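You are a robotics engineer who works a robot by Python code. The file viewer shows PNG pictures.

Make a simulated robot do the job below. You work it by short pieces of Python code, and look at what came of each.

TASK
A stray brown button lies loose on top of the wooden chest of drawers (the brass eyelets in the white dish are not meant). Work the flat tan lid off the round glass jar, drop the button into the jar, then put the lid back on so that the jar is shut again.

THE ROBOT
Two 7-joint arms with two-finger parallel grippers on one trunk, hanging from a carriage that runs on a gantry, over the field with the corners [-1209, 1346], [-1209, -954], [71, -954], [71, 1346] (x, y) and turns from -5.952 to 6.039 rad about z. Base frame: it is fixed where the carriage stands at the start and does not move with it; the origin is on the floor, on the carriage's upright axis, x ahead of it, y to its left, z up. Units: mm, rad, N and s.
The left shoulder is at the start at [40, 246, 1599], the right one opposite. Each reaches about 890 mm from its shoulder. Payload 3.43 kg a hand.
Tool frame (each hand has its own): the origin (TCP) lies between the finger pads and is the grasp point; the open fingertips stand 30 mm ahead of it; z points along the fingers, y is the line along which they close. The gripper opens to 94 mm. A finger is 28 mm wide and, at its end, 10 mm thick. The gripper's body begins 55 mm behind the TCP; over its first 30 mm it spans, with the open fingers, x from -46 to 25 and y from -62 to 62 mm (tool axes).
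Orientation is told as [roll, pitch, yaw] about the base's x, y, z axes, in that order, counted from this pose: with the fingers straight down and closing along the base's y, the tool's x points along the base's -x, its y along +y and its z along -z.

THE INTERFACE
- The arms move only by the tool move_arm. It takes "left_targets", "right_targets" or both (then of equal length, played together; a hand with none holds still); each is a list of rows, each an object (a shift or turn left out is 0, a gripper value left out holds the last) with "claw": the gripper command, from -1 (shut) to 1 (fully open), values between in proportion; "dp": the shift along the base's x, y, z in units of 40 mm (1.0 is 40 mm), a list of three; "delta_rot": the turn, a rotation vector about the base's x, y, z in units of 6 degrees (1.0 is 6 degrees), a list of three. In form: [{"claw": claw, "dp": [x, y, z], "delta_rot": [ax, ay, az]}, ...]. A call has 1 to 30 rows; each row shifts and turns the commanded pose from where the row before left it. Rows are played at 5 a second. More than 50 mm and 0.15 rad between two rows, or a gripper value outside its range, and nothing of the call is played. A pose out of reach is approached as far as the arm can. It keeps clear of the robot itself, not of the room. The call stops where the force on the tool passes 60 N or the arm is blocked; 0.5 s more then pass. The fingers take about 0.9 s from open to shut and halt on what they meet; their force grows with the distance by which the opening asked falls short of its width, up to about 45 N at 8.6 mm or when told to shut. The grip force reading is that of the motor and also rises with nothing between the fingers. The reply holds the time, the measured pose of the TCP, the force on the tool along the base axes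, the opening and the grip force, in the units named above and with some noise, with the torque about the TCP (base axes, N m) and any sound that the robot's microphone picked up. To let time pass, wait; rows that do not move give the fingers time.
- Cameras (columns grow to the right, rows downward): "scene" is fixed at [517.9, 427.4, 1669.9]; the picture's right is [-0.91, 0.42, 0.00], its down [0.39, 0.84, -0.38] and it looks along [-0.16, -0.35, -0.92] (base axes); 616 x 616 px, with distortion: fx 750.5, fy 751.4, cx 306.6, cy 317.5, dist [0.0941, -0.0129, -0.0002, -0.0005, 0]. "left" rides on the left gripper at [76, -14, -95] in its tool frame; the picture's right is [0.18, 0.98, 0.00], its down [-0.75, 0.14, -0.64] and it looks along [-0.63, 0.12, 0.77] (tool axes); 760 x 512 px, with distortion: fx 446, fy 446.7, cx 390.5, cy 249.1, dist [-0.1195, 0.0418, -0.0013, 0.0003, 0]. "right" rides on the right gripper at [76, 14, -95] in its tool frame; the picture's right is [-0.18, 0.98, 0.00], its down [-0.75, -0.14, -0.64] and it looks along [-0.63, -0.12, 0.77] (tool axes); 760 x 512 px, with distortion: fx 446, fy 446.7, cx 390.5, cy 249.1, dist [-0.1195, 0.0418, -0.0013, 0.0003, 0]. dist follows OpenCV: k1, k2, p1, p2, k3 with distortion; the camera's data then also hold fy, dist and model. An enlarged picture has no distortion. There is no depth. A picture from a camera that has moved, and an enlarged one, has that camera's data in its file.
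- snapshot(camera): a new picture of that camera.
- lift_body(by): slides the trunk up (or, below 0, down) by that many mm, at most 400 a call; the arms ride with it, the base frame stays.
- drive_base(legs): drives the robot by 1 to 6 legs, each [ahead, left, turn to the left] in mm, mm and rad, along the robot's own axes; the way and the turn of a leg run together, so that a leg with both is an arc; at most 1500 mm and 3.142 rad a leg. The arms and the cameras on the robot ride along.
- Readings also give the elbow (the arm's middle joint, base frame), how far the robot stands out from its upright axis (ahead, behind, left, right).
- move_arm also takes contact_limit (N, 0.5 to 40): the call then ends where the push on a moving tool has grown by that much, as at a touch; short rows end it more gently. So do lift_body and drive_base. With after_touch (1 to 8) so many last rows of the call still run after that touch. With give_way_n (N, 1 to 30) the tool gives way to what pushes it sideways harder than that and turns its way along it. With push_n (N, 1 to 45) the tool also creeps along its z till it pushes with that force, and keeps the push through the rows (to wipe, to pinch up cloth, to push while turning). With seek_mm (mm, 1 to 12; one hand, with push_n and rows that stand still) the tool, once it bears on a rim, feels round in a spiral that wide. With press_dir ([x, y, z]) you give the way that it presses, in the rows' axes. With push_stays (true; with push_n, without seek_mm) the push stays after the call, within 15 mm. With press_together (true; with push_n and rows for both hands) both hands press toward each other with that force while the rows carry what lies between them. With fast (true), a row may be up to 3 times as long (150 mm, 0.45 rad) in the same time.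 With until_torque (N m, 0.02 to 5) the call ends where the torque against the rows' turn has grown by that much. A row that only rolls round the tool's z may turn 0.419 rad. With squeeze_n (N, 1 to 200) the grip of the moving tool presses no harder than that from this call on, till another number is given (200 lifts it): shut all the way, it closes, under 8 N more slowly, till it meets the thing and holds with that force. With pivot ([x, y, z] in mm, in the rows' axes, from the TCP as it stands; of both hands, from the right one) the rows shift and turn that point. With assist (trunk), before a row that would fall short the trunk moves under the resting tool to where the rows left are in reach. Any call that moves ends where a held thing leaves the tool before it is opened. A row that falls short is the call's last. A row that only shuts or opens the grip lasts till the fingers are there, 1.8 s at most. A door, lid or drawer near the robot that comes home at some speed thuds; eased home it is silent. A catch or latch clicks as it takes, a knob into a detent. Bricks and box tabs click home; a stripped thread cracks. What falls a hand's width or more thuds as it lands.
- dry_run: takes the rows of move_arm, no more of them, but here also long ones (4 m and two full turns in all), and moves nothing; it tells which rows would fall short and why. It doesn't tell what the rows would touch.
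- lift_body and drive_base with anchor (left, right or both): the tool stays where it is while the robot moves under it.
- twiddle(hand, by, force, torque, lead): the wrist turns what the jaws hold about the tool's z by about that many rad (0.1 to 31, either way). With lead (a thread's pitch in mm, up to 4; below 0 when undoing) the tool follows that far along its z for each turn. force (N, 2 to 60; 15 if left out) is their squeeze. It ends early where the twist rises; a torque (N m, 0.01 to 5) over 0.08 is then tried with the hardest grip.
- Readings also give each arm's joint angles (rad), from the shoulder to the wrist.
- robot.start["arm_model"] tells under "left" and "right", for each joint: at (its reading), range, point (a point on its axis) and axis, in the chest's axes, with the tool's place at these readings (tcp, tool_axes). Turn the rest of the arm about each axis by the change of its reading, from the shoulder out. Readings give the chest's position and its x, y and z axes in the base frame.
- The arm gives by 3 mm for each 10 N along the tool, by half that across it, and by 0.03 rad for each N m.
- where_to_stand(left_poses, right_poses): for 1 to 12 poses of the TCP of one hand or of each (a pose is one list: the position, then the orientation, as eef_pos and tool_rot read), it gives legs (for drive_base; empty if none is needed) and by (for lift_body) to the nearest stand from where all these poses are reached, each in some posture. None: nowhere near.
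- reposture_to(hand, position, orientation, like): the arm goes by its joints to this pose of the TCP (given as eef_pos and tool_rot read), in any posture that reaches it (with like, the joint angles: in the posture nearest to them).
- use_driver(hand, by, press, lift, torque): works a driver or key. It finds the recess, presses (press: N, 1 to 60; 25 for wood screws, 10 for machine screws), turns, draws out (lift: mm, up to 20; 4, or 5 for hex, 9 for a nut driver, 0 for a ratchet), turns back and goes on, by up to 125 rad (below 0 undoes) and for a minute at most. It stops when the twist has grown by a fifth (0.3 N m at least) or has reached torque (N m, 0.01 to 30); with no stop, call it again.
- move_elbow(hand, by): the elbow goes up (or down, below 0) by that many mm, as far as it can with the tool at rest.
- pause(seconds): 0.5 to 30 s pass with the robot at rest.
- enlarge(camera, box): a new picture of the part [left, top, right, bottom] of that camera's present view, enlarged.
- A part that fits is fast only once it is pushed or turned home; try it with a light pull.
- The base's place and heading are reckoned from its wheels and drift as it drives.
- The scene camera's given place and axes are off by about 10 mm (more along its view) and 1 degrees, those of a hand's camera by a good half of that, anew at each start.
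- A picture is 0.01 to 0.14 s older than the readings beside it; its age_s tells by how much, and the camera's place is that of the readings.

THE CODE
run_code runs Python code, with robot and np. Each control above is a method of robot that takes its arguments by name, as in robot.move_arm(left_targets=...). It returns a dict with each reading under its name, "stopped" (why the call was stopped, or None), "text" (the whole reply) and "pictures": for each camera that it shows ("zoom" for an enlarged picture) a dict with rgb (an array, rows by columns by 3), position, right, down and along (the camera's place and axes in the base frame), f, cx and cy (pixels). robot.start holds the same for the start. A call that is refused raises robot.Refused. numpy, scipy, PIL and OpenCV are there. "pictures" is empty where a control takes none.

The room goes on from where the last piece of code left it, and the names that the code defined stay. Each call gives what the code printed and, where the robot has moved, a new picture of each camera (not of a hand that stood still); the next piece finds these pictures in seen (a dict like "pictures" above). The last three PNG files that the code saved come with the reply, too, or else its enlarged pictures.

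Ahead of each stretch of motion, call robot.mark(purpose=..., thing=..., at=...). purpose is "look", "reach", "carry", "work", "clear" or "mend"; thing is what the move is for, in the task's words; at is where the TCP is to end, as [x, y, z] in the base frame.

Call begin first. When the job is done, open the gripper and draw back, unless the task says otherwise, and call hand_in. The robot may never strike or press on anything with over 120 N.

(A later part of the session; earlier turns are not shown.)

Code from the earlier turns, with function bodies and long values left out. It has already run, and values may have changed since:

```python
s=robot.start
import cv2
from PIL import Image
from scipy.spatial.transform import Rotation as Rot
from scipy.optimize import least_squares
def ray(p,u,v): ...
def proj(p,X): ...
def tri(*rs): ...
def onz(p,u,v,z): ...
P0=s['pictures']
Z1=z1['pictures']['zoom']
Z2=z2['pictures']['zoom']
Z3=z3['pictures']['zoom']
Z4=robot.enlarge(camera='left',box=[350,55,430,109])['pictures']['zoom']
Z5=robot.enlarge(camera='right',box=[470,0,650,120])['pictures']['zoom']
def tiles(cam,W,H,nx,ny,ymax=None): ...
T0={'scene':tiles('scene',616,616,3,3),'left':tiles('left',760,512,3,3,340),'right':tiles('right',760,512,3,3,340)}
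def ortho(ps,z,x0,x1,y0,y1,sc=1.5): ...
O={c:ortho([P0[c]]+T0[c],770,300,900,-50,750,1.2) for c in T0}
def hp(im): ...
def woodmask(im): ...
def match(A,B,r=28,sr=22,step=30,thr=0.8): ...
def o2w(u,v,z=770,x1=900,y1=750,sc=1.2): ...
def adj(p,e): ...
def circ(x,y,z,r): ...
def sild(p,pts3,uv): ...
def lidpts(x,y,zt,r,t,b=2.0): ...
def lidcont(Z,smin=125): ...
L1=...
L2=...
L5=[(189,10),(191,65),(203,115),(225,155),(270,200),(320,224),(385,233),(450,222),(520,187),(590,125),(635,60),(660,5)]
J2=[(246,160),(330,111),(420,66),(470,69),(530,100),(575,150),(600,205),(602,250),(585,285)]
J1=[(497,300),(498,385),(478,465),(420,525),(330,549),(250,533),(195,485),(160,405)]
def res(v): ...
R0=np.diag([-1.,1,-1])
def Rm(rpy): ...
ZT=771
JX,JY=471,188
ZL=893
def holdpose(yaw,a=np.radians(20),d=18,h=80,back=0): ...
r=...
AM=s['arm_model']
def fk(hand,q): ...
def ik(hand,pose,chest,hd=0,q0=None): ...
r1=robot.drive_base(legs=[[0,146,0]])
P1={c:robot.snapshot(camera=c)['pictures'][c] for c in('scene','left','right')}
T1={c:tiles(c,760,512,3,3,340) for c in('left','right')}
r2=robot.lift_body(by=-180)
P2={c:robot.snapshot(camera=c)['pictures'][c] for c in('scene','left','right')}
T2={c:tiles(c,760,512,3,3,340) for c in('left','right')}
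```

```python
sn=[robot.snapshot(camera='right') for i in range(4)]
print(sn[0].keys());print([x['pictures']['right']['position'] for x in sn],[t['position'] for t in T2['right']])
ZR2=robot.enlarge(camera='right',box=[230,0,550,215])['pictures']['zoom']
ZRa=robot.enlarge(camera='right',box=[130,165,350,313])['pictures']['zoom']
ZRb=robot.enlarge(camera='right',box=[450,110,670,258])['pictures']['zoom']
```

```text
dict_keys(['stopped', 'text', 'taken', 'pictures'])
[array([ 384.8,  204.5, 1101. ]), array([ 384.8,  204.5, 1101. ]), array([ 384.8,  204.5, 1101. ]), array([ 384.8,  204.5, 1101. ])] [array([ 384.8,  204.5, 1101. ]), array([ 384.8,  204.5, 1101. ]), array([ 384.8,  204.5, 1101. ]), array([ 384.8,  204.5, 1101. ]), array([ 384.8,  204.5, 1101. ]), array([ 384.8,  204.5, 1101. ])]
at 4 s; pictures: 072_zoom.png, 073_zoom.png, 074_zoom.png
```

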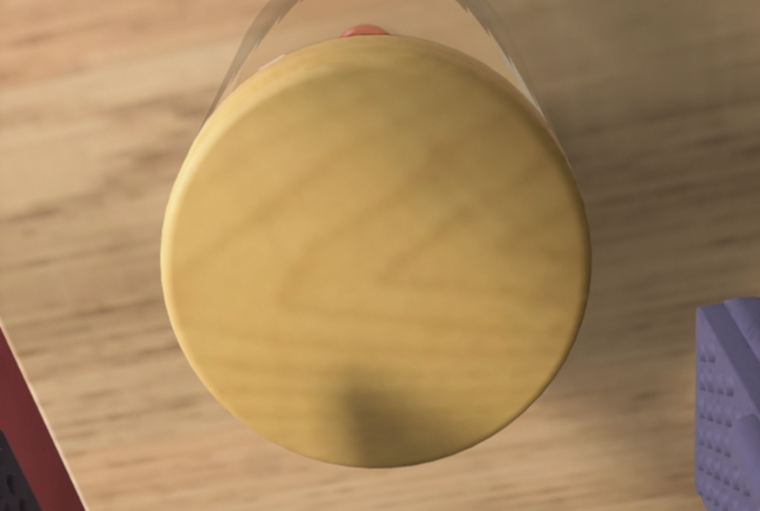

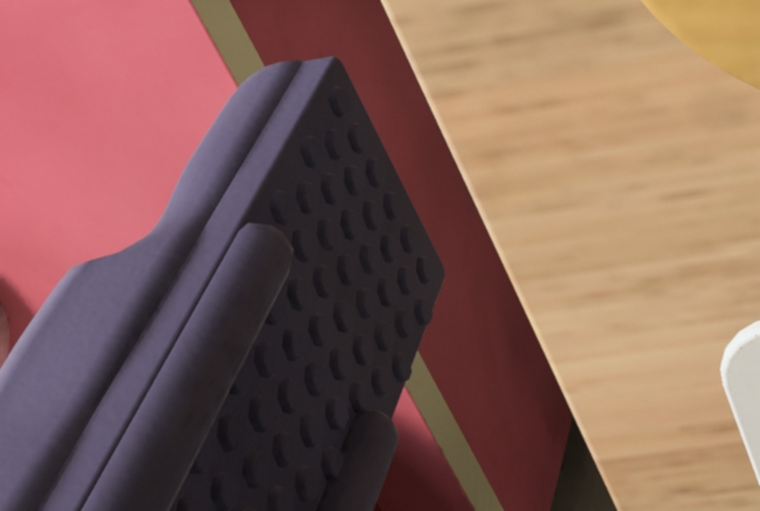

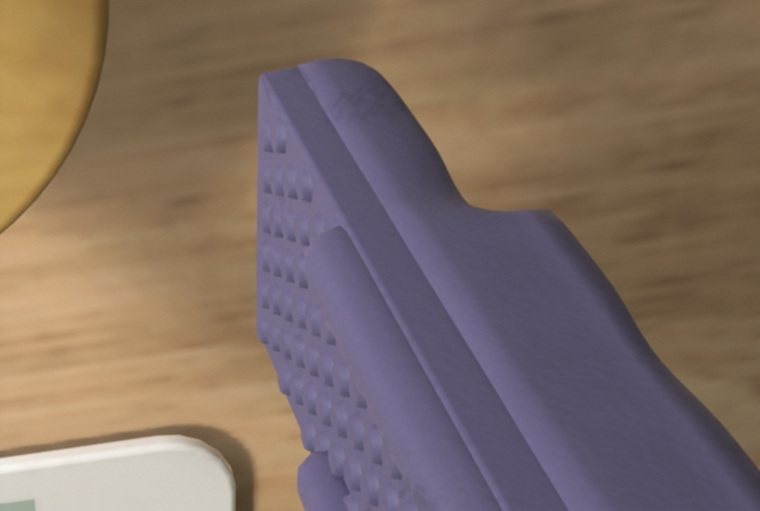

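```python
def zoomat(cam,u,v,w=60):
    h=w*512/760
    return robot.enlarge(camera=cam,box=[u-w/2,v-h/2,u+w/2,v+h/2])['pictures']['zoom']
FE={'right':[(224,181),(256,245),(528,129),(528,205),(69,443),(175,438),(492,412),(638,393)],
    'left':[(248,116),(249,190),(552,169),(520,232),(133,363),(277,381),(595,410),(700,417)]}
FZ={}
for c in FE:
    FZ[c]=[zoomat(c,u,v,76) for u,v in FE[c]]
    ims=[cv2.resize(np.clip((z['rgb']/255.)**0.7*255,0,255).astype(np.uint8),(380,256),interpolation=cv2.INTER_AREA) for z in FZ[c]]
    print([z['rgb'].shape for z in FZ[c]])
    Image.fromarray(np.vstack([np.hstack(ims[0:2]),np.hstack(ims[2:4]),np.hstack(ims[4:6]),np.hstack(ims[6:8])])).save(f'f_{c}.png')
```

```text
[(511, 760, 3), (511, 760, 3), (511, 760, 3), (511, 760, 3), (511, 760, 3), (511, 760, 3), (511, 760, 3), (511, 760, 3)]
[(511, 760, 3), (511, 760, 3), (511, 760, 3), (511, 760, 3), (511, 760, 3), (511, 760, 3), (511, 760, 3), (511, 760, 3)]
at 4 s; pictures: f_right.png, f_left.png
```

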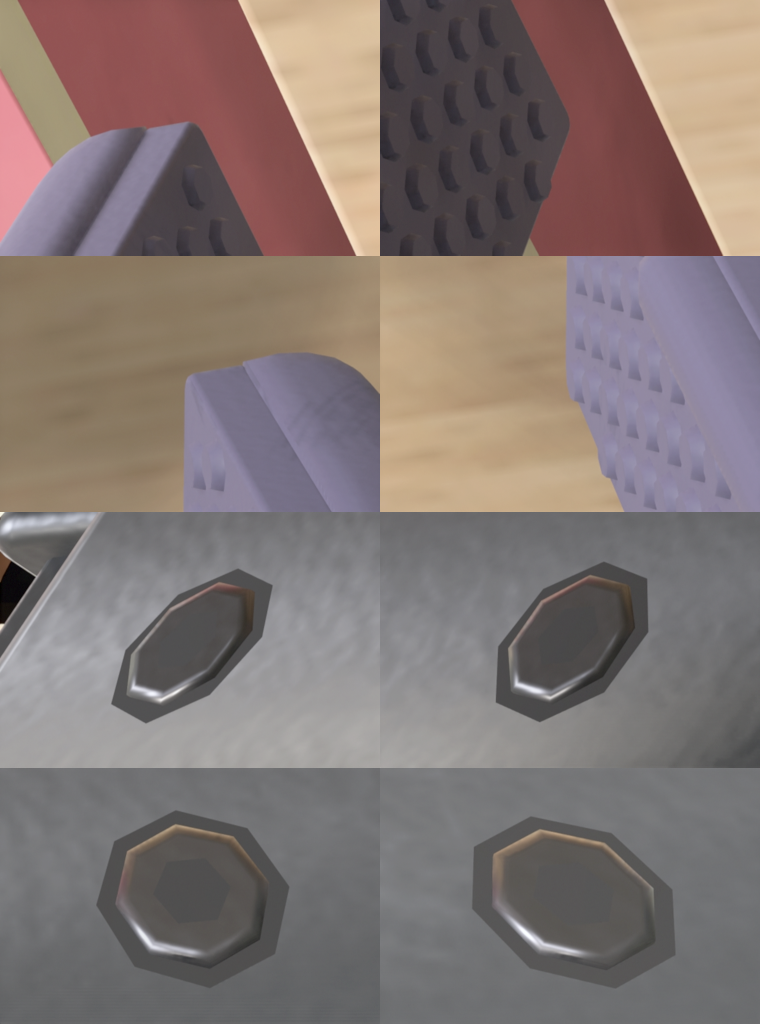

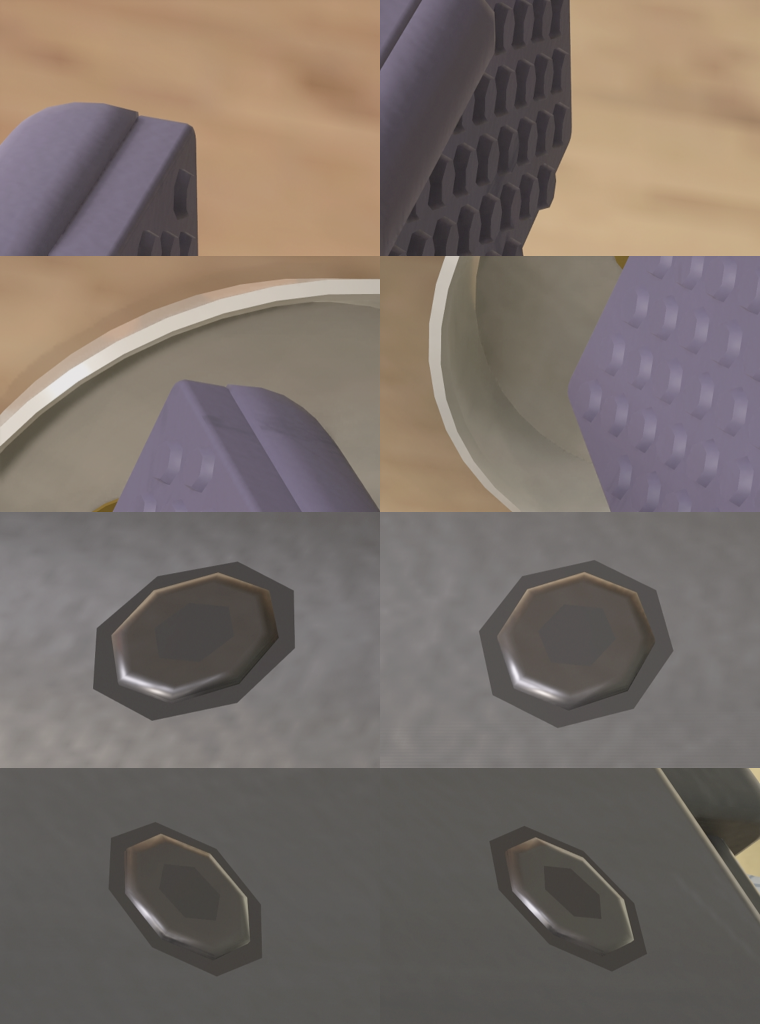

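```python
FU={'right':[(196,121),(571,126),(185,376),(567,392),(192,646),(572,642),(192,899),(574,902)],
    'left':[(195,124),(572,139),(179,378),(566,392),(194,641),(576,644),(185,899),(568,898)]}
# rays of those features in camera axes
FR={}
for c in FU:
    FR[c]=[]
    for i,(u,v) in enumerate(FU[c]):
        z=FZ[c][i];uu=(u-380*(i%2))*2+.5;vv=(v-256*(i//2))*511/256+.5
        FR[c].append([(uu-z['cx'])/z['f'],(vv-z['cy'])/z['f']])
    FR[c]=np.array(FR[c])
ST=[(s,P0,T0),(r1,P1,T1),(r2,P2,T2)]
def axes(p): return np.stack([p['right'],p['down'],p['along']],1)
MN={}
for c in('left','right'):
    a=[Rm(r[c+'_tool_rot']).T@(P[c]['position']-np.array(r[c+'_eef_pos'])) for r,P,_ in ST];print(c,a)
    Rs=Rot.from_matrix([Rm(r[c+'_tool_rot']).T@axes(P[c]) for r,P,_ in ST]).mean().as_matrix()
    MN[c]=(np.array([76.3,14.3 if c=='right' else -14.3,-94.7]),Rs)
V={'scene':('scene',P0['scene'])};OO={'scene':O['scene']}
for i,(r,P,T) in enumerate(ST):
    for c in('left','right'):
        V[c+str(i)]=(c,P[c]);OO[c+str(i)]=ortho([P[c]]+T[c],770,300,900,-50,750,1.2)
import itertools
MM={}
for a,b in itertools.combinations(V,2):
    m=match(OO[a],OO[b],step=36)
    if len(m)<4: continue
    d=m[:,2:4]-m[:,:2];m=m[np.linalg.norm(d-np.median(d,0),axis=1)<6]
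    print(a,b,len(m),np.median(d,0))
    m=m[np.linspace(0,len(m)-1,min(len(m),25)).astype(int)]
    def nrm(p,X):
        c=(X-p['position'])@axes(p);return c[:,:2]/c[:,2:]
    MM[a,b]=(nrm(V[a][1],o2w(m[:,0],m[:,1])),nrm(V[b][1],o2w(m[:,2],m[:,3])))
```

```text
left [array([ 76.795, -16.   , -95.023]), array([ 76.493, -15.3  , -93.224]), array([ 75.595, -14.7  , -94.524])]
right [array([ 76.986,  14.171, -94.386]), array([ 75.985,  14.871, -95.485]), array([ 76.586,  14.471, -94.386])]
scene left0 18 [5.284 7.932]
scene right0 19 [-2.128  4.045]
scene left1 11 [7.682 7.568]
scene right1 23 [0.85 2.37]
scene right2 7 [ 1.556 -0.069]
left0 right0 28 [-7.903 -2.375]
left0 left1 33 [2.863 0.824]
left0 right1 21 [-3.825 -3.681]
left0 left2 21 [ 0.568 -4.878]
left0 right2 12 [-6.584 -4.917]
right0 left1 7 [11.104  3.016]
right0 right1 21 [ 3.142 -2.136]
right0 right2 6 [ 4.754 -4.116]
left1 right1 11 [-6.334 -4.551]
left1 left2 18 [-2.106 -5.752]
left1 right2 4 [-10.005  -6.695]
right1 right2 13 [-2.56  -2.002]
at 4 s; pictures: none, as the robot has not moved
```

```python
def cal(p,c,E,d=None):
    # mount error in camera axes, optional station error in base axes
    A=axes(p);U,_,Vt=np.linalg.svd(A);A=U@Vt;e=E[c]
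    pos=np.array(p['position'])+A@e[:3];A=A@Rot.from_rotvec(e[3:]).as_matrix()
    if d is not None: pos=pos+d[:3];A=Rot.from_rotvec(d[3:]).as_matrix()@A
    q=dict(p);q['position']=pos;q['right'],q['down'],q['along']=A.T;return q
def hit(p,n,z):
    r=np.c_[n,np.ones(len(n))]@axes(p).T;return p['position']+r*((z-p['position'][2])/r[:,2:])
LR2=[(161,260),(591,258),(378,467),(378,35),(175,182),(210,117),(260,69),(320,42),(440,44),(500,77),(550,128),(580,190),(578,332),(540,394),(470,447),(290,449),(220,403),(177,338)]
def refine(Z,pts,w=5):
    pts=np.array(pts,float);el=cv2.fitEllipse(pts.astype(np.float32));c=np.array(el[0])
    lab=cv2.GaussianBlur(cv2.cvtColor(Z['rgb'],cv2.COLOR_RGB2LAB).astype(np.float32),(0,0),0.8)*[0.6,1,2]
    out=[]
    for p in pts:
        n=(p-c)/np.linalg.norm(p-c);t=np.array([-n[1],n[0]]);ss=np.arange(-w,w+.01,.25)
        g=p+ss[:,None,None]*n+np.arange(-3,4)[None,:,None]*t
        pr=cv2.remap(lab.astype(np.float32),g[...,0].astype(np.float32),g[...,1].astype(np.float32),cv2.INTER_LINEAR,borderMode=cv2.BORDER_REPLICATE).mean(1)
        out.append(p+n*ss[np.argmax(np.linalg.norm(np.gradient(pr,axis=0),axis=1))])
    return np.array(out)
LS=[('scene',Z1,refine(Z1,L1,3)),('left0',Z2,refine(Z2,L2,3)),('right0',Z5,np.array(L5)),('right2',ZR2,refine(ZR2,LR2,3))]
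def feats(g,w):
    hw,dy,xs,zs,a,b,zt=g;y=w/2+dy
    return np.array([[hw,-y,zt],[-hw,-y,zt],[hw,y,zt],[-hw,y,zt],[xs,-a,zs],[xs,-b,zs],[xs,b,zs],[xs,a,zs]])
def mount(c,E):
    t,R=MN[c];return t+R@E[c][:3],R@Rot.from_rotvec(E[c][3:]).as_matrix()
keys=[k for k in V if k!='scene']
def unpack(v):
    E={'scene':v[0:6],'left':v[6:12],'right':v[12:18]}
    D={k:v[35+6*i:41+6*i].copy() for i,k in enumerate(keys)};D['scene']=None
    for k in('left0','right0'):
        D[k][:2]+=v[32:34]+v[34]*np.array([-V[k][1]['position'][1],V[k][1]['position'][0]]);D[k][5]+=v[34]
    return E,D
def res(v,parts=False):
    E,D=unpack(v);zt,x,y,zl,r,t,rj=v[18:25];g=v[25:32];o={}
    o['prior']=np.concatenate([np.r_[E[c][:3]/(7*k),E[c][3:]/(0.011*k)] for c,k in(('scene',1),('left',.55),('right',.55))]+[v[32:35]/[1.5,1.5,.002],[(g[1]-0.3)/0.4,(g[6]-30)/0.5]])
    o['st']=(v[35:].reshape(-1,6)/[.6,.6,.6,.001,.001,.001]).ravel()
    C={k:cal(V[k][1],V[k][0],E,D[k]) for k in V}
    o['m']=np.concatenate([((hit(C[a],na,zt)-hit(C[b],nb,zt))[:,:2]/0.4).ravel() for (a,b),(na,nb) in MM.items()])
    lp=lidpts(x,y,zl,r,t,3)
    o['lid']=np.concatenate([sild(cal(Z,V[k][0],E,D[k]),lp,L)/1.2 for k,Z,L in LS])
    jp=np.vstack([circ(x,y,zt,rj),circ(x,y,zl-t,rj)])
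    o['jar']=np.r_[sild(cal(Z2,'left',E,D['left0']),jp,J2)/3,sild(cal(Z1,'scene',E),jp,J1)/4]
    ff=[]
    for c,w in(('left',93.9),('right',94)):
        t_,R=mount(c,E);X=(feats(g,w)-t_)@R;ff.append(((X[:,:2]/X[:,2:]-FR[c])*446/0.5).ravel())
    o['f']=np.concatenate(ff)
    return o if parts else np.concatenate(list(o.values()))
v0=np.r_[np.zeros(18),771,471,188,893,45.7,16,45,11,0.3,25,-60,40,20,30,np.zeros(3+6*len(keys))]
xs=np.r_[[1,1,1,.002,.002,.002]*3,np.ones(14),1,1,.002,[1,1,1,.002,.002,.002]*len(keys)]
f=least_squares(res,v0,x_scale=xs,loss='soft_l1',max_nfev=60)
sd=np.sqrt(np.diag(np.linalg.inv(f.jac.T@f.jac)))
print(f.x[:18].reshape(3,6),'\n',f.x[18:35],'\n',sd[18:35],f.cost,'\n',f.x[35:].reshape(-1,6))
print({k:np.sqrt(np.mean(x**2)).round(2) for k,x in res(f.x,True).items()})
E,D=unpack(f.x);zt=f.x[18]
print('button',onz(cal(Z3,'scene',E),309,288,zt+3),onz(cal(Z4,'left',E,D['left0']),385,249,zt+3),onz(cal(P2['left'],'left',E,D['left2']),156,141,zt+3))
```

```text
[[-8.166  3.623 15.032  0.006  0.011 -0.015]
 [-3.13   1.774  2.054 -0.001  0.006 -0.   ]
 [ 4.414 -1.664  2.771  0.002 -0.003  0.   ]] 
 [779.55  471.244 190.603 898.82   44.905  15.642  44.146  13.73    0.447
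  24.025 -63.399  39.187  21.484  29.909   0.974   0.87    0.001] 
 [1.624 0.862 0.497 1.485 0.131 0.69  0.293 0.14  0.398 0.335 0.932 0.387
 0.215 0.507 0.654 0.773 0.001] 90.40410520228673 
 [[ 0.087 -0.049  0.088 -0.    -0.     0.001]
 [ 0.045  0.176 -0.357 -0.    -0.    -0.001]
 [ 0.458  0.478  0.643  0.    -0.001 -0.001]
 [-0.205 -0.15  -0.511  0.     0.     0.   ]
 [-0.432 -0.056 -0.188 -0.001  0.001  0.   ]
 [ 0.013 -0.317  0.539 -0.001 -0.     0.   ]]
{'prior': np.float64(0.81), 'st': np.float64(0.55), 'm': np.float64(0.55), 'lid': np.float64(0.83), 'jar': np.float64(0.64), 'f': np.float64(1.02)}
button [443.795 379.939 782.55 ] [443.538 379.955 782.55 ] [442.656 380.438 782.55 ]
at 4 s; pictures: none, as the robot has not moved
```

```python
ZT=779.5;JX,JY=471.2,190.6;ZL=898.8;RL=44.9;BX,BY=443.3,380.1
FIT=f.x.copy()
def ease(n):
    t=np.linspace(0,1,n+1);return 0.35*t+0.65*(0.5-0.5*np.cos(np.pi*t))
def torows(ps,Rs,claws=None):
    rows=[]
    for i in range(1,len(ps)):
        r={'dp':[float(x) for x in (ps[i]-ps[i-1])/40],'delta_rot':[float(x) for x in Rot.from_matrix(Rs[i]@Rs[i-1].T).as_rotvec()/np.radians(6)]}
        if claws is not None and claws[i-1] is not None: r['claw']=float(claws[i-1])
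        rows.append(r)
    return rows
def bez(cp,t):
    cp=[np.array(c,float) for c in cp]
    while len(cp)>1: cp=[(1-t)*a+t*b for a,b in zip(cp,cp[1:])]
    return cp[0]
def path(a,b,n,via=(),rspan=(0,1)):
    tt=np.linspace(0,1,300);cs=np.array([bez([a[:3],*via,b[:3]],t) for t in tt]);L=np.r_[0,np.cumsum(np.linalg.norm(np.diff(cs,axis=0),axis=1))]+tt*1e-6
    e=ease(n);ps=np.stack([np.interp(e*L[-1],L,cs[:,k]) for k in range(3)],1)
    Ra,Rb=Rm(a[3:]),Rm(b[3:]);rv=Rot.from_matrix(Rb@Ra.T).as_rotvec()
    Rs=[Rot.from_rotvec(rv*np.clip((x-rspan[0])/(rspan[1]-rspan[0]),0,1)).as_matrix()@Ra for x in e]
    return ps,Rs
def pose(r,h): return list(r[h+'_eef_pos'])+list(r[h+'_tool_rot'])
def show(r):
    print('t',r['time'],'stopped',r['stopped'])
    for h in('left','right'): print(' ',h,r[h+'_eef_pos'],r[h+'_tool_rot'],'F',r[h+'_contact_force'],'T',r[h+'_wrist_torque'],'w',r[h+'_grip_width'],r[h+'_finger_force'])
    known=set(s.keys())
    for k in r:
        if k not in known: print('  ',k,r[k])
YAW=-0.35
pre=holdpose(YAW,h=75,back=80);print(pre)
lr=torows(*path(pose(r2,'left'),pre,14))
rr=torows(*path(pose(r2,'right'),[JX,JY,ZL+42,0,0,0],14))
print(robot.dry_run(left_targets=lr,right_targets=rr)['text'])
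```

```text
[380.1611940564639, 223.83175830472808, 854.5, 0.0, -1.2217304763960306, -0.35]
left hand would fall short: row 4, 5, 6, 7, 8, 9, 10, 11, 12, 13, 14 (row 4: the arm would meet the robot's body; short by 13.0 mm and 0.052 rad; another posture of the arm reaches the last pose; with assist the robot looks for a place from which the rows are in reach)
right hand would fall short: row 6, 9, 10, 11, 12, 13 (row 6: the arm would meet the robot's body; short by 5.0 mm and 0.0 rad; another posture of the arm reaches the last pose; with assist the robot looks for a place from which the rows are in reach)
at 4 s; pictures: scene
```

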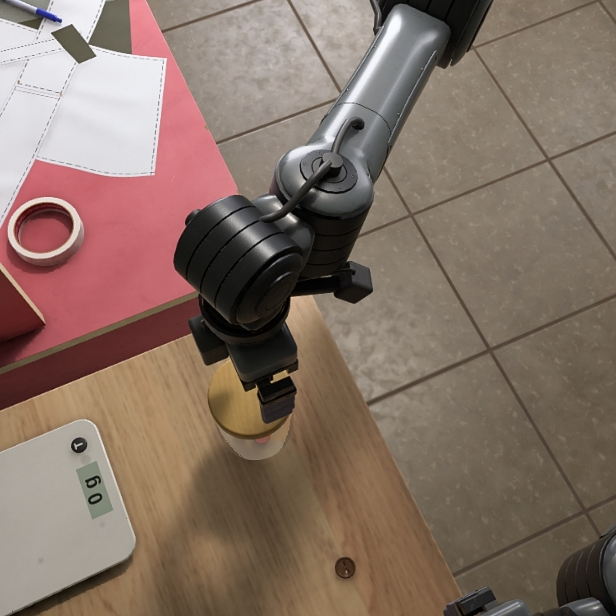

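```python
def dr(**k): return robot.dry_run(**k)['text']
for yaw in(0,0.4,-0.35):
    print('R',yaw,dr(right_targets=torows(*path(pose(r2,'right'),[JX,JY,ZL+17,0,0,yaw],10))))
for yaw in(-0.35,-0.6,-0.9,-1.2):
    pre=holdpose(yaw,h=78,back=80)
    print('L',yaw,np.round(pre),dr(left_targets=torows(*path(pose(r2,'left'),pre,16))+torows(*path(pre,holdpose(yaw,h=78),4))))
```

```text
R 0 right hand would fall short: row 3, 4, 5, 6, 7, 8, 9 (row 3: the arm would meet the robot's body; short by 7.0 mm and 0.0 rad; another posture of the arm reaches the last pose; with assist the robot looks for a place from which the rows are in reach)
R 0.4 right hand would fall short: row 4, 5, 6, 7, 8, 9, 10 (row 4: the arm would meet the robot's body; short by 11.0 mm and 0.052 rad; another posture of the arm reaches the last pose; with assist the robot looks for a place from which the rows are in reach)
R -0.35 right hand would fall short: row 4, 5, 6, 7, 8, 9, 10 (row 4: the arm would meet the robot's body; short by 10.0 mm and 0.035 rad; another posture of the arm reaches the last pose; with assist the robot looks for a place from which the rows are in reach)
L -0.35 [380. 224. 858.   0.  -1.  -0.] left hand would fall short: row 5, 6, 7, 8, 9, 10, 11, 12, 13, 14, 15, 16 (row 5: the arm would meet the robot's body; short by 21.0 mm and 0.087 rad; another posture of the arm reaches the last pose; with assist the robot looks for a place from which the rows are in reach)
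L -0.6 [391. 245. 858.   0.  -1.  -1.] left hand would fall short: row 4, 5, 6, 7, 8, 9, 10, 11, 12, 13, 14, 15, 16 (row 4: the arm would meet the robot's body; short by 9.0 mm and 0.035 rad; another posture of the arm reaches the last pose; with assist the robot looks for a place from which the rows are in reach)
L -0.9 [411. 267. 858.   0.  -1.  -1.] left hand would fall short: row 5, 6, 7, 8, 9, 10, 11, 12, 13, 14, 15, 16, 17, 18, 19, 20 (row 5: the arm would meet the robot's body; short by 9.0 mm and 0.052 rad; another posture of the arm reaches the last pose; with assist the robot looks for a place from which the rows are in reach)
L -1.2 [436. 281. 858.   0.  -1.  -1.] left hand would fall short: row 5, 6, 7, 8, 9, 10, 11, 12, 13, 14, 15, 16, 18, 19, 20 (row 5: the arm would meet the robot's body; short by 8.0 mm and 0.052 rad; another posture of the arm reaches the last pose; with assist the robot looks for a place from which the rows are in reach)
at 4 s; pictures: scene
```

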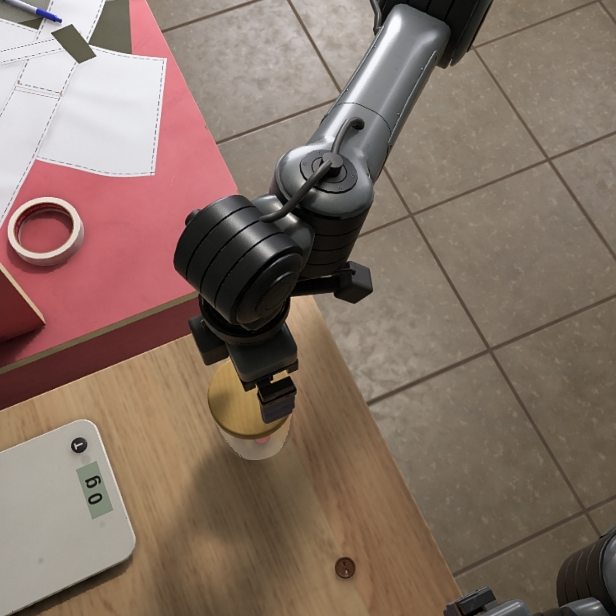

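```python
CH=np.array([0,148,1419.5])
def ik2(hand,pose,j2,q0=None,ch=None):
    ch=CH if ch is None else ch
    m=AM[hand];rg=np.array(m['range']);p=np.array(pose[:3])-ch;Rt=Rm(pose[3:])
    def r(q):
        t,R,_=fk(hand,q);return np.r_[t-p,300*Rot.from_matrix(R@Rt.T).as_rotvec(),20*(q[1]-j2)]
    f=least_squares(r,np.array([0.2,0.1,-0.6,1.5,0.3,-1.2,0]) if q0 is None else q0,bounds=(rg[:,0],rg[:,1]))
    return f.x,np.linalg.norm(f.fun[:6]),fk(hand,f.x)[2]+ch
for nm,h,P in(('lid','right',[JX,JY,ZL+17,0,0,0]),('aside','right',[JX,JY-170,ZL+70,0,0,0]),('pre','left',holdpose(-.35,h=75,back=80)),('hold','left',holdpose(-.35,h=75)),('btn','left',[BX,BY,ZT+31,0,0,-.35]),('drop','left',[JX,JY,ZL+35,0,0,-.35])):
    for j2 in(-0.15,0,0.15,0.3,0.45):
        q,e,pts=ik2(h,P,j2);print(nm,q.round(2),round(e,1),pts[3].round())
print(dr(right_targets=torows(*path(pose(r2,'right'),[JX,JY,ZL+17,0,0,0],30))))
print(dr(right_targets=torows(*path(pose(r2,'right'),[JX,JY-100,ZL+17,0,0,0],10))))
print(dr(left_targets=torows(*path(pose(r2,'left'),holdpose(-.35,h=75,back=80),30))))
print(dr(left_targets=torows(*path(pose(r2,'left'),[BX,BY,ZT+31,0,0,0],10))))
```

```text
lid [ 0.33 -0.21 -0.52  1.23 -0.17 -1.62  0.73] 0.1 [ 172.  -12. 1118.]
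lid [ 0.33 -0.21 -0.52  1.24 -0.17 -1.62  0.73] 0.2 [ 172.  -12. 1118.]
lid [ 0.33 -0.21 -0.52  1.24 -0.16 -1.62  0.73] 0.4 [ 172.  -13. 1118.]
lid [ 0.33 -0.21 -0.52  1.24 -0.16 -1.62  0.72] 0.5 [ 172.  -13. 1118.]
lid [ 0.33 -0.21 -0.53  1.24 -0.16 -1.62  0.72] 0.7 [ 172.  -13. 1118.]
aside [ 0.17 -0.15 -0.08  1.64 -0.48 -1.86  0.58] 0.0 [ 128.  -45. 1095.]
aside [ 0.19 -0.   -0.36  1.66  0.25 -1.85  0.11] 0.0 [ 133.  -87. 1093.]
aside [ 0.38  0.15 -0.73  1.54  1.16 -1.96 -0.46] 0.0 [ 187. -128. 1114.]
aside [ 0.42  0.17 -0.81  1.51  1.29 -2.01 -0.53] 0.2 [ 199. -134. 1121.]
aside [ 0.42  0.17 -0.81  1.51  1.29 -2.01 -0.53] 0.4 [ 199. -135. 1121.]
pre [-0.49 -0.15 -0.09  1.56 -0.25  0.07 -0.31] 0.0 [ -89.  341. 1109.]
pre [-0.46  0.   -0.27  1.57 -0.06  0.09 -0.15] 0.0 [ -84.  386. 1103.]
pre [-0.4   0.15 -0.47  1.57  0.15  0.08  0.01] 0.0 [ -66.  431. 1098.]
pre [-0.3   0.3  -0.71  1.55  0.38  0.05  0.19] 0.0 [ -34.  475. 1097.]
pre [-0.09  0.45 -1.08  1.52  0.66 -0.06  0.42] 0.0 [  25.  517. 1102.]
hold [-0.28 -0.15 -0.16  1.4  -0.15  0.03 -0.26] 0.0 [ -22.  339. 1090.]
hold [-0.24  0.   -0.37  1.41  0.04  0.04 -0.07] 0.0 [ -11.  383. 1083.]
hold [-0.15  0.15 -0.62  1.4   0.25  0.01  0.13] 0.0 [  14.  427. 1082.]
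hold [ 0.    0.3  -0.94  1.38  0.5  -0.06  0.38] 0.0 [  58.  470. 1088.]
hold [ 0.38  0.42 -1.61  1.31  0.85 -0.32  0.81] 0.1 [ 159.  502. 1119.]
btn [ 0.12 -0.15  0.    1.29  0.77 -1.36 -1.1 ] 0.0 [ 112.  344. 1091.]
btn [ 0.06  0.   -0.03  1.37 -0.01 -1.43 -0.3 ] 0.0 [  90.  393. 1083.]
btn [ 0.14  0.15 -0.08  1.28 -0.8  -1.35  0.5 ] 0.0 [ 118.  442. 1092.]
btn [ 0.26  0.3  -0.31  1.21 -1.09 -1.16  0.95] 0.0 [ 153.  485. 1112.]
btn [ 0.42  0.45 -0.68  1.18 -1.16 -0.91  1.27] 0.0 [ 190.  524. 1143.]
drop [ 0.23 -0.15 -0.29  1.45 -0.47 -1.73  0.43] 0.0 [ 146.  335. 1102.]
drop [ 0.3  -0.08 -0.62  1.41  0.71 -1.74 -0.44] 0.1 [ 163.  350. 1105.]
drop [ 0.3  -0.08 -0.63  1.41  0.72 -1.74 -0.44] 0.3 [ 163.  350. 1105.]
drop [ 0.3  -0.08 -0.63  1.41  0.72 -1.74 -0.44] 0.5 [ 163.  350. 1105.]
drop [ 0.3  -0.08 -0.63  1.41  0.72 -1.74 -0.44] 0.7 [ 163.  350. 1105.]
right hand would fall short: row 11, 14, 15, 16, 17, 18, 19, 20, 21, 22, 23, 24 (row 11: the arm would meet the robot's body; short by 3.0 mm and 0.0 rad; another posture of the arm reaches the last pose; with assist the robot looks for a place from which the rows are in reach)
every row is in reach
left hand would fall short: row 8, 9, 10, 11, 12, 13, 14, 15, 16, 17, 18, 19, 20, 21, 22, 23, 24, 25, 26, 27, 28, 29, 30 (row 8: the arm would meet the robot's body; short by 7.0 mm and 0.035 rad; another posture of the arm reaches the last pose; with assist the robot looks for a place from which the rows are in reach)
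every row is in reach
at 4 s; pictures: scene
```

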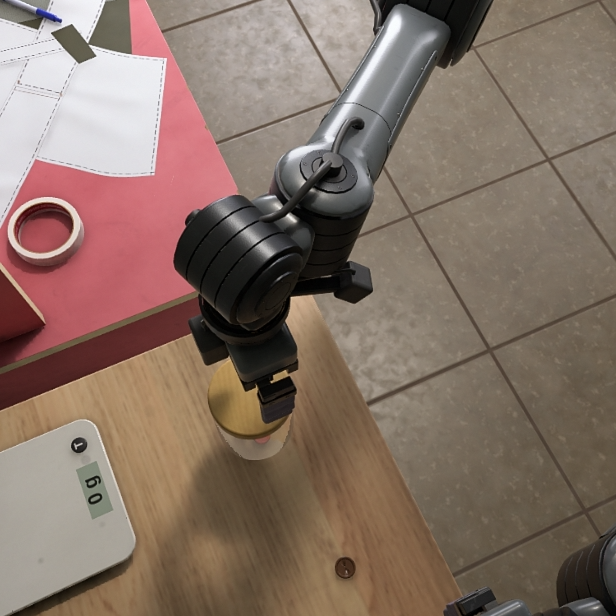

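```python
def seq(start,ways):
    rows=[];a=start
    for b,n in ways:
        rows+=torows(*path(a,b,n));a=b
    return rows
def sh(P,d): return list(np.array(P[:3])-d)+list(P[3:])
for d in([0,0,-30],[10,15,0],[10,30,0],[10,45,0],[10,60,0],[40,30,0]):
    d=np.array(d,float)
    W=[([JX,JY,ZL+5,0,0,0],7),([JX,JY,ZL+65,0,0,0],4),([JX,JY-170,ZL+65,0,0,0],7),([JX,JY,ZL+55,0,0,0],7),([JX,JY,ZL+5,0,0,0],5)]
    print(d,'R',dr(right_targets=seq(pose(r2,'right'),[(sh(P,d),n) for P,n in W]))[:170])
    W=[([BX,BY,ZT+29,0,0,-.35],10),([BX,BY-40,ZL+55,0,0,-.35],7),([JX,JY,ZL+55,0,0,-.35],7),([JX,JY,ZL-15,0,0,-.35],6)]
    rr=seq(pose(r2,'right'),[(sh([JX,JY-170,ZL+65,0,0,0],d),10)])+[{}]*20
    print(d,'L',dr(left_targets=seq(pose(r2,'left'),[(sh(P,d),n) for P,n in W]),right_targets=rr)[:170])
```

```text
[  0.   0. -30.] R right hand would fall short: row 4, 5, 6, 7, 14, 16, 17, 18, 22, 24, 27, 28, 29, 30 (row 4: the arm would meet the robot's body; short by 14.0 mm and 0.0 rad; another pos
[  0.   0. -30.] L left hand would fall short: row 15, 16, 17 (row 15: the arm would meet the robot's body; short by 17.0 mm and 0.0 rad; the last pose is in reach with the trunk moved by 1
[10. 15.  0.] R right hand would fall short: row 3, 4, 5, 6, 7, 14, 17, 22, 24, 28, 29, 30 (row 3: the arm would meet the robot's body; short by 6.0 mm and 0.0 rad; another posture of th
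[10. 15.  0.] L left hand would fall short: row 16, 17 (row 16: the arm would meet the robot's body; short by 7.0 mm and 0.0 rad; the last pose is in reach with the trunk moved by 150.0 
[10. 30.  0.] R right hand would fall short: row 4, 5, 6, 7, 14, 17, 22, 27, 29 (row 4: the arm would meet the robot's body; short by 10.0 mm and 0.0 rad; another posture of the arm reac
[10. 30.  0.] L left hand would fall short: row 16, 17 (row 16: the arm would meet the robot's body; short by 5.0 mm and 0.0 rad; the last pose is in reach with the trunk moved by -400.0
[10. 45.  0.] R right hand would fall short: row 15 (row 15: the arm would meet the robot's body; short by 11.0 mm and 0.0 rad; another posture of the arm reaches the last pose; with ass
[10. 45.  0.] L left hand would fall short: row 16, 17 (row 16: the arm would meet the robot's body; short by 4.0 mm and 0.0 rad; the last pose is in reach with the trunk moved by -400.0
[10. 60.  0.] R right hand would fall short: row 15 (row 15: the arm would meet the robot's body; short by 8.0 mm and 0.0 rad; another posture of the arm reaches the last pose; with assi
[10. 60.  0.] L left hand would fall short: row 17 (row 17: the arm would meet the robot's body; short by 12.0 mm and 0.0 rad; the last pose is in reach with the trunk moved by -400.0 mm
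[40. 30.  0.] R right hand would fall short: row 16, 27, 28, 29, 30 (row 16: the arm would meet the robot's body; short by 29.0 mm and 0.0 rad; another posture of the arm reaches the las
[40. 30.  0.] L left hand would fall short: row 16, 17 (row 16: the arm would meet the robot's body; short by 7.0 mm and 0.0 rad; the last pose is in reach with the trunk moved by 150.0
at 4 s; pictures: scene
```

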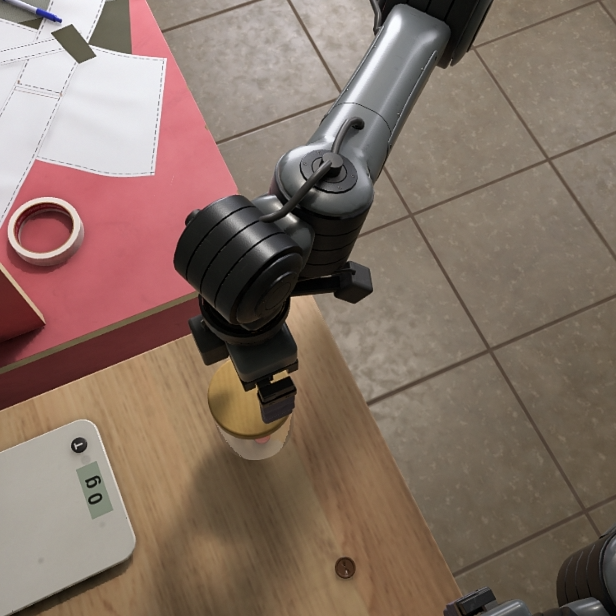

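```python
print(dr(left_targets=[{'dp':[0,-.25,0]}]*7,right_targets=[{'dp':[0,-.25,0]}]*7))
for d in([0,60,0],[0,70,0],[0,85,0]):
    d=np.array(d,float)
    W=[(pose(r2,'right'),4),([JX,JY,ZL+0,0,0,0],6),([JX,JY,ZL+55,0,0,0],3),([JX,JY-150,ZL+55,0,0,0],7),([JX,JY,ZL+55,0,0,0],7),([JX,JY,ZL+0,0,0,0],3)]
    print(d,'R',dr(right_targets=seq(pose(r2,'right'),[(sh(P,d),n) for P,n in W]))[:170])
    for yw in(0,-.35,-.7):
        W=[([BX,BY,ZT+29,0,0,yw],10),([BX,BY-40,ZL+50,0,0,yw],7),([JX,JY,ZL+50,0,0,yw],7),([JX,JY,ZL-15,0,0,yw],6)]
        rr=seq(pose(r2,'right'),[(sh([JX,JY-170,ZL+55,0,0,0],d),10)])+[{}]*20
        print(d,yw,'L',dr(left_targets=seq(pose(r2,'left'),[(sh(P,d),n) for P,n in W]),right_targets=rr)[:130])
ch=CH+[0,65,0]
pre=holdpose(-.35,h=75,back=80)
q0=ik2('left',pose(r2,'left'),-0.03,q0=np.array(r2['left_joint angles']),ch=ch)[0]
q1=ik2('left',pre,0.2,ch=ch)[0];print(q0,q1)
for t in np.linspace(0,1,9):
    p,R,pts=fk('left',q0+(q1-q0)*t);p=p+ch
    print(p.round(),'tips',(p+R@[0,-57,30]).round(),(p+R@[0,57,30]).round(),'cam',(p+R@[90,-14,-110]).round())
```

```text
every row is in reach
[ 0. 60.  0.] R right hand would fall short: row 19 (row 19: the arm would meet the robot's body; short by 10.0 mm and 0.0 rad; another posture of the arm reaches the last pose; with ass
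[ 0. 60.  0.] 0 L left hand would fall short: row 25, 26, 27, 28, 29, 30 (row 25: the arm would meet the robot's body; short by 3.0 mm and 0.0 rad; 
[ 0. 60.  0.] -0.35 L left hand would fall short: row 17, 25, 26, 27, 28, 29, 30 (row 17: the arm would meet the robot's body; short by 7.0 mm and 0.0 r
[ 0. 60.  0.] -0.7 L left hand would fall short: row 26, 27, 28, 29, 30 (row 26: the arm would meet the robot's body; short by 11.0 mm and 0.0 rad; the
[ 0. 70.  0.] R right hand would fall short: row 19 (row 19: the arm would meet the robot's body; short by 19.0 mm and 0.0 rad; another posture of the arm reaches the last pose; with ass
[ 0. 70.  0.] 0 L left hand would fall short: row 24, 25, 26, 27, 28, 29, 30 (row 24: the arm would meet the robot's body; short by 8.0 mm and 0.0 r
[ 0. 70.  0.] -0.35 L left hand would fall short: row 17, 24, 26, 27, 28, 29, 30 (row 17: the arm would meet the robot's body; short by 7.0 mm and 0.0 r
[ 0. 70.  0.] -0.7 L left hand would fall short: row 24, 25, 26, 27, 28, 29, 30 (row 24: the arm would meet the robot's body; short by 6.0 mm and 0.0 r
[ 0. 85.  0.] R right hand would fall short: row 19 (row 19: the arm would meet the robot's body; short by 19.0 mm and 0.0 rad; another posture of the arm reaches the last pose; with ass
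[ 0. 85.  0.] 0 L left hand would fall short: row 23, 24, 25, 26, 27, 28, 29, 30 (row 23: the arm would meet the robot's body; short by 11.0 mm and 
[ 0. 85.  0.] -0.35 L left hand would fall short: row 22, 24, 25, 26, 27, 28, 29, 30 (row 22: the arm would meet the robot's body; short by 9.0 mm and 0
[ 0. 85.  0.] -0.7 L left hand would fall short: row 23, 24, 25, 26, 27, 28, 29, 30 (row 23: the arm would meet the robot's body; short by 10.0 mm and 
[-0.154 -0.03   0.168  1.925 -0.02  -1.769 -0.151] [-0.217  0.2   -0.855  1.464  0.5    0.017  0.166]
[374. 514. 930.] tips [374. 457. 900.] [374. 571. 900.] cam [ 284.  500. 1040.]
[408. 480. 910.] tips [411. 424. 879.] [414. 537. 881.] cam [ 301.  467. 1004.]
[434. 443. 893.] tips [440. 387. 863.] [446. 501. 866.] cam [314. 433. 969.]
[450. 405. 879.] tips [460. 348. 850.] [468. 461. 854.] cam [320. 399. 936.]
[457. 366. 867.] tips [469. 308. 841.] [481. 421. 845.] cam [319. 365. 904.]
[454. 327. 859.] tips [466. 268. 836.] [483. 381. 839.] cam [312. 334. 875.]
[440. 290. 854.] tips [452. 230. 835.] [475. 341. 837.] cam [298. 305. 849.]
[415. 255. 853.] tips [426. 193. 838.] [456. 303. 839.] cam [277. 279. 826.]
[380. 224. 855.] tips [387. 161. 844.] [426. 268. 844.] cam [249. 257. 808.]
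at 4 s; pictures: scene
```

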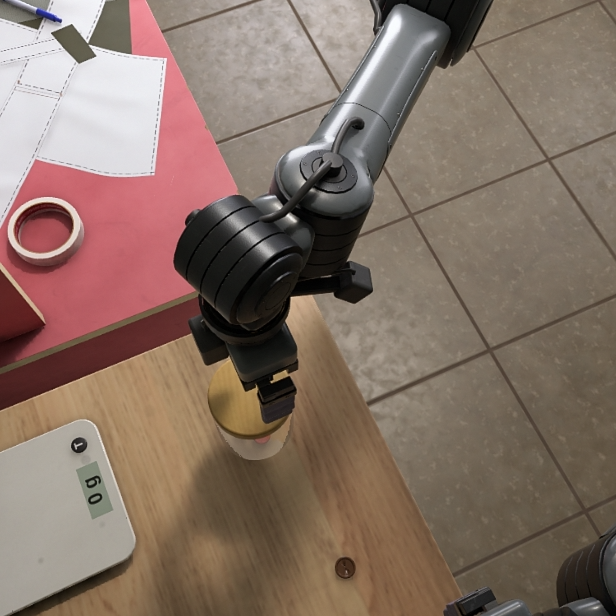

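```python
robot.mark(purpose='reach',thing='tan lid of the glass jar',at=[461,190,1006])
r3=robot.drive_base(legs=[[0,52,0]],anchor='both');print(r3['text'])
pre=holdpose(YAW,h=75,back=80)
print(dr(left_targets=seq(pose(r3,'left'),[(pre,16),(holdpose(YAW,h=75),6)])))
print(dr(right_targets=seq(pose(r3,'right'),[([JX,JY,ZL+42,0,0,0],8),([JX,JY,ZL+2,0,0,0],8),([JX,JY,ZL+55,0,0,0],8)])))
```

```text
time: 6.4
left_eef_pos: [374.2, 512.4, 928.7]
left_tool_rot: [0.0, 0.001, 0.0]
left_contact_force: [0.7, 0.4, 0.5]
left_wrist_torque: [0.03, 0.0, 0.01]
left_grip_width: 93.8
left_finger_force: 0.0
left_joint angles: [-0.145, -0.021, 0.188, 1.911, 0.037, -1.766, -0.225]
left_elbow: [21.2, 440.9, 1079.8]
right_eef_pos: [460.2, 189.2, 1006.8]
right_tool_rot: [0.001, 0.0, 0.001]
right_contact_force: [0.6, -0.2, 0.4]
right_wrist_torque: [-0.02, -0.04, 0.0]
right_grip_width: 94.0
right_finger_force: 0.1
right_joint angles: [0.318, -0.089, -0.625, 1.592, 0.342, -1.92, 0.298]
right_elbow: [168.1, -2.8, 1109.2]
trunk travel left (down, up): [-572.0, 209.0]
robot x, y, heading: [1.2, 196.7, 0.003]
stands out: [509.0, 94.0, 378.0, 309.0]
chest position: [-0.0, 197.9, 1419.9]
chest axes: [[1.0, 0.0001, 0.0], [-0.0001, 1.0, 0.0001], [0.0, -0.0001, 1.0]]
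every row is in reach
every row is in reach
at 6 s; pictures: scene
```

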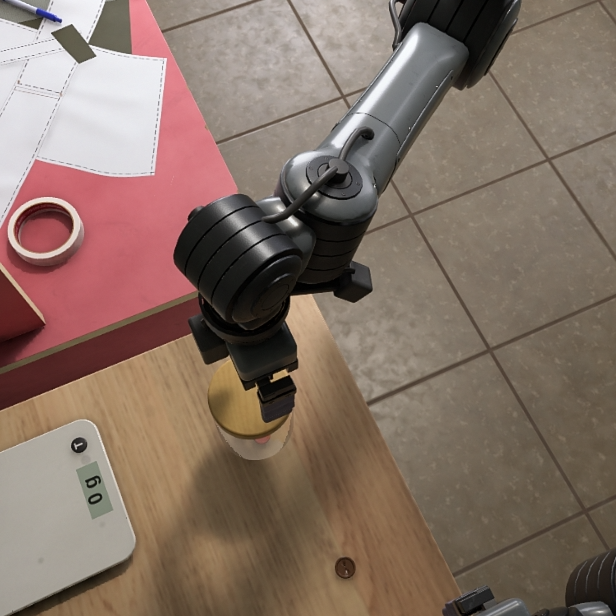

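```python
CH=np.array([0,198,1419.7])
lr=seq(pose(r3,'left'),[(pre,16)])
rr=seq(pose(r3,'right'),[([JX,JY,ZL+42,0,0,0],16)])
t=dr(left_targets=lr,right_targets=rr);print(t)
if t.startswith('every'):
    robot.mark(purpose='reach',thing='glass jar',at=pre[:3])
    r4=robot.move_arm(left_targets=lr,right_targets=rr);print(r4['text'])
```

```text
every row is in reach
time: 10.5
left_eef_pos: [381.9, 223.7, 855.0]
left_tool_rot: [-0.005, -1.222, -0.344]
left_contact_force: [0.3, -0.2, -0.5]
left_wrist_torque: [0.0, 0.02, -0.01]
left_grip_width: 93.8
left_finger_force: 0.0
left_joint angles: [-0.429, -0.056, -0.365, 1.513, 0.035, 0.096, -0.192]
left_elbow: [-75.2, 415.4, 1098.4]
right_eef_pos: [470.8, 190.3, 940.1]
right_tool_rot: [0.001, 0.0, 0.001]
right_contact_force: [0.2, -0.5, -0.4]
right_wrist_torque: [0.01, 0.03, 0.0]
right_grip_width: 94.0
right_finger_force: 0.0
right_joint angles: [0.291, -0.131, -0.574, 1.407, 0.328, -1.728, 0.262]
right_elbow: [159.5, 13.5, 1105.4]
left joints allow a turn about the tool's z of: [4.014, -0.524]
right joints allow a turn about the tool's z of: [3.665, -1.222]
trunk travel left (down, up): [-572.0, 209.0]
robot x, y, heading: [1.2, 196.8, 0.003]
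stands out: [519.0, 153.0, 307.0, 310.0]
chest position: [-0.0, 197.9, 1420.2]
chest axes: [[1.0, 0.0001, 0.0], [-0.0001, 1.0, 0.0], [0.0, 0.0, 1.0]]
at 11 s; pictures: scene, right, left
```

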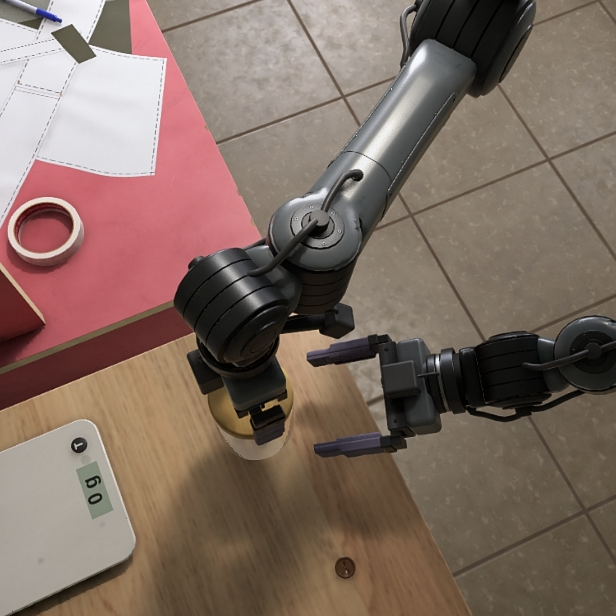

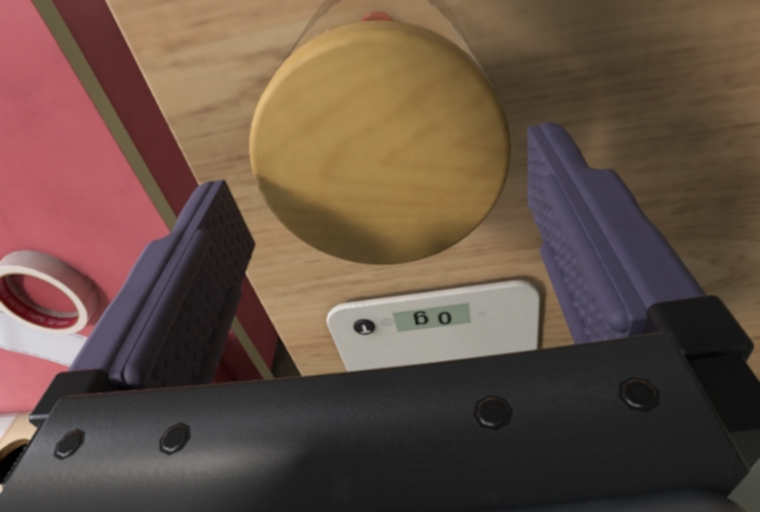

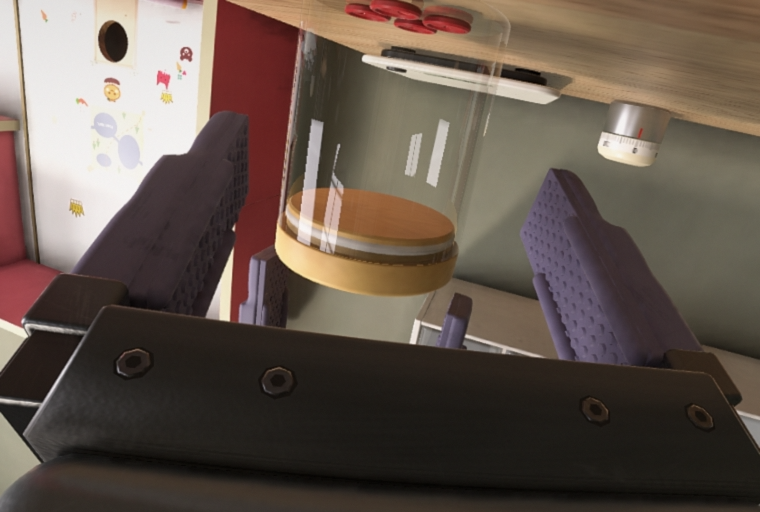

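```python
P4=dict(seen)
ZL4=robot.enlarge(camera='left',box=[220,150,520,352])['pictures']['zoom']
ZL4b=robot.enlarge(camera='left',box=[230,0,550,215])['pictures']['zoom']
ZR4=robot.enlarge(camera='right',box=[170,0,590,283])['pictures']['zoom']
def over(Z,c,circles,name,flip=False):
    im=Z['rgb'].copy();p=cal(Z,c,E)
    for C in circles:
        for u,v in proj(p,C[::4]): cv2.circle(im,(int(round(u)),int(round(v))),1,(0,255,0),-1)
    Image.fromarray(im[::-1,::-1] if flip else im).save(name)
cs=[circ(JX,JY,ZL-1,RL-1),circ(JX,JY,ZL-15.6,RL),circ(JX,JY,ZT,44.1),circ(JX,JY,ZT+50,44.1)]
over(ZL4,'left',cs,'a.png');over(ZL4b,'left',cs,'b.png');over(ZR4,'right',cs[:2],'c.png')
```

```text
at 11 s; pictures: a.png, b.png, c.png
```

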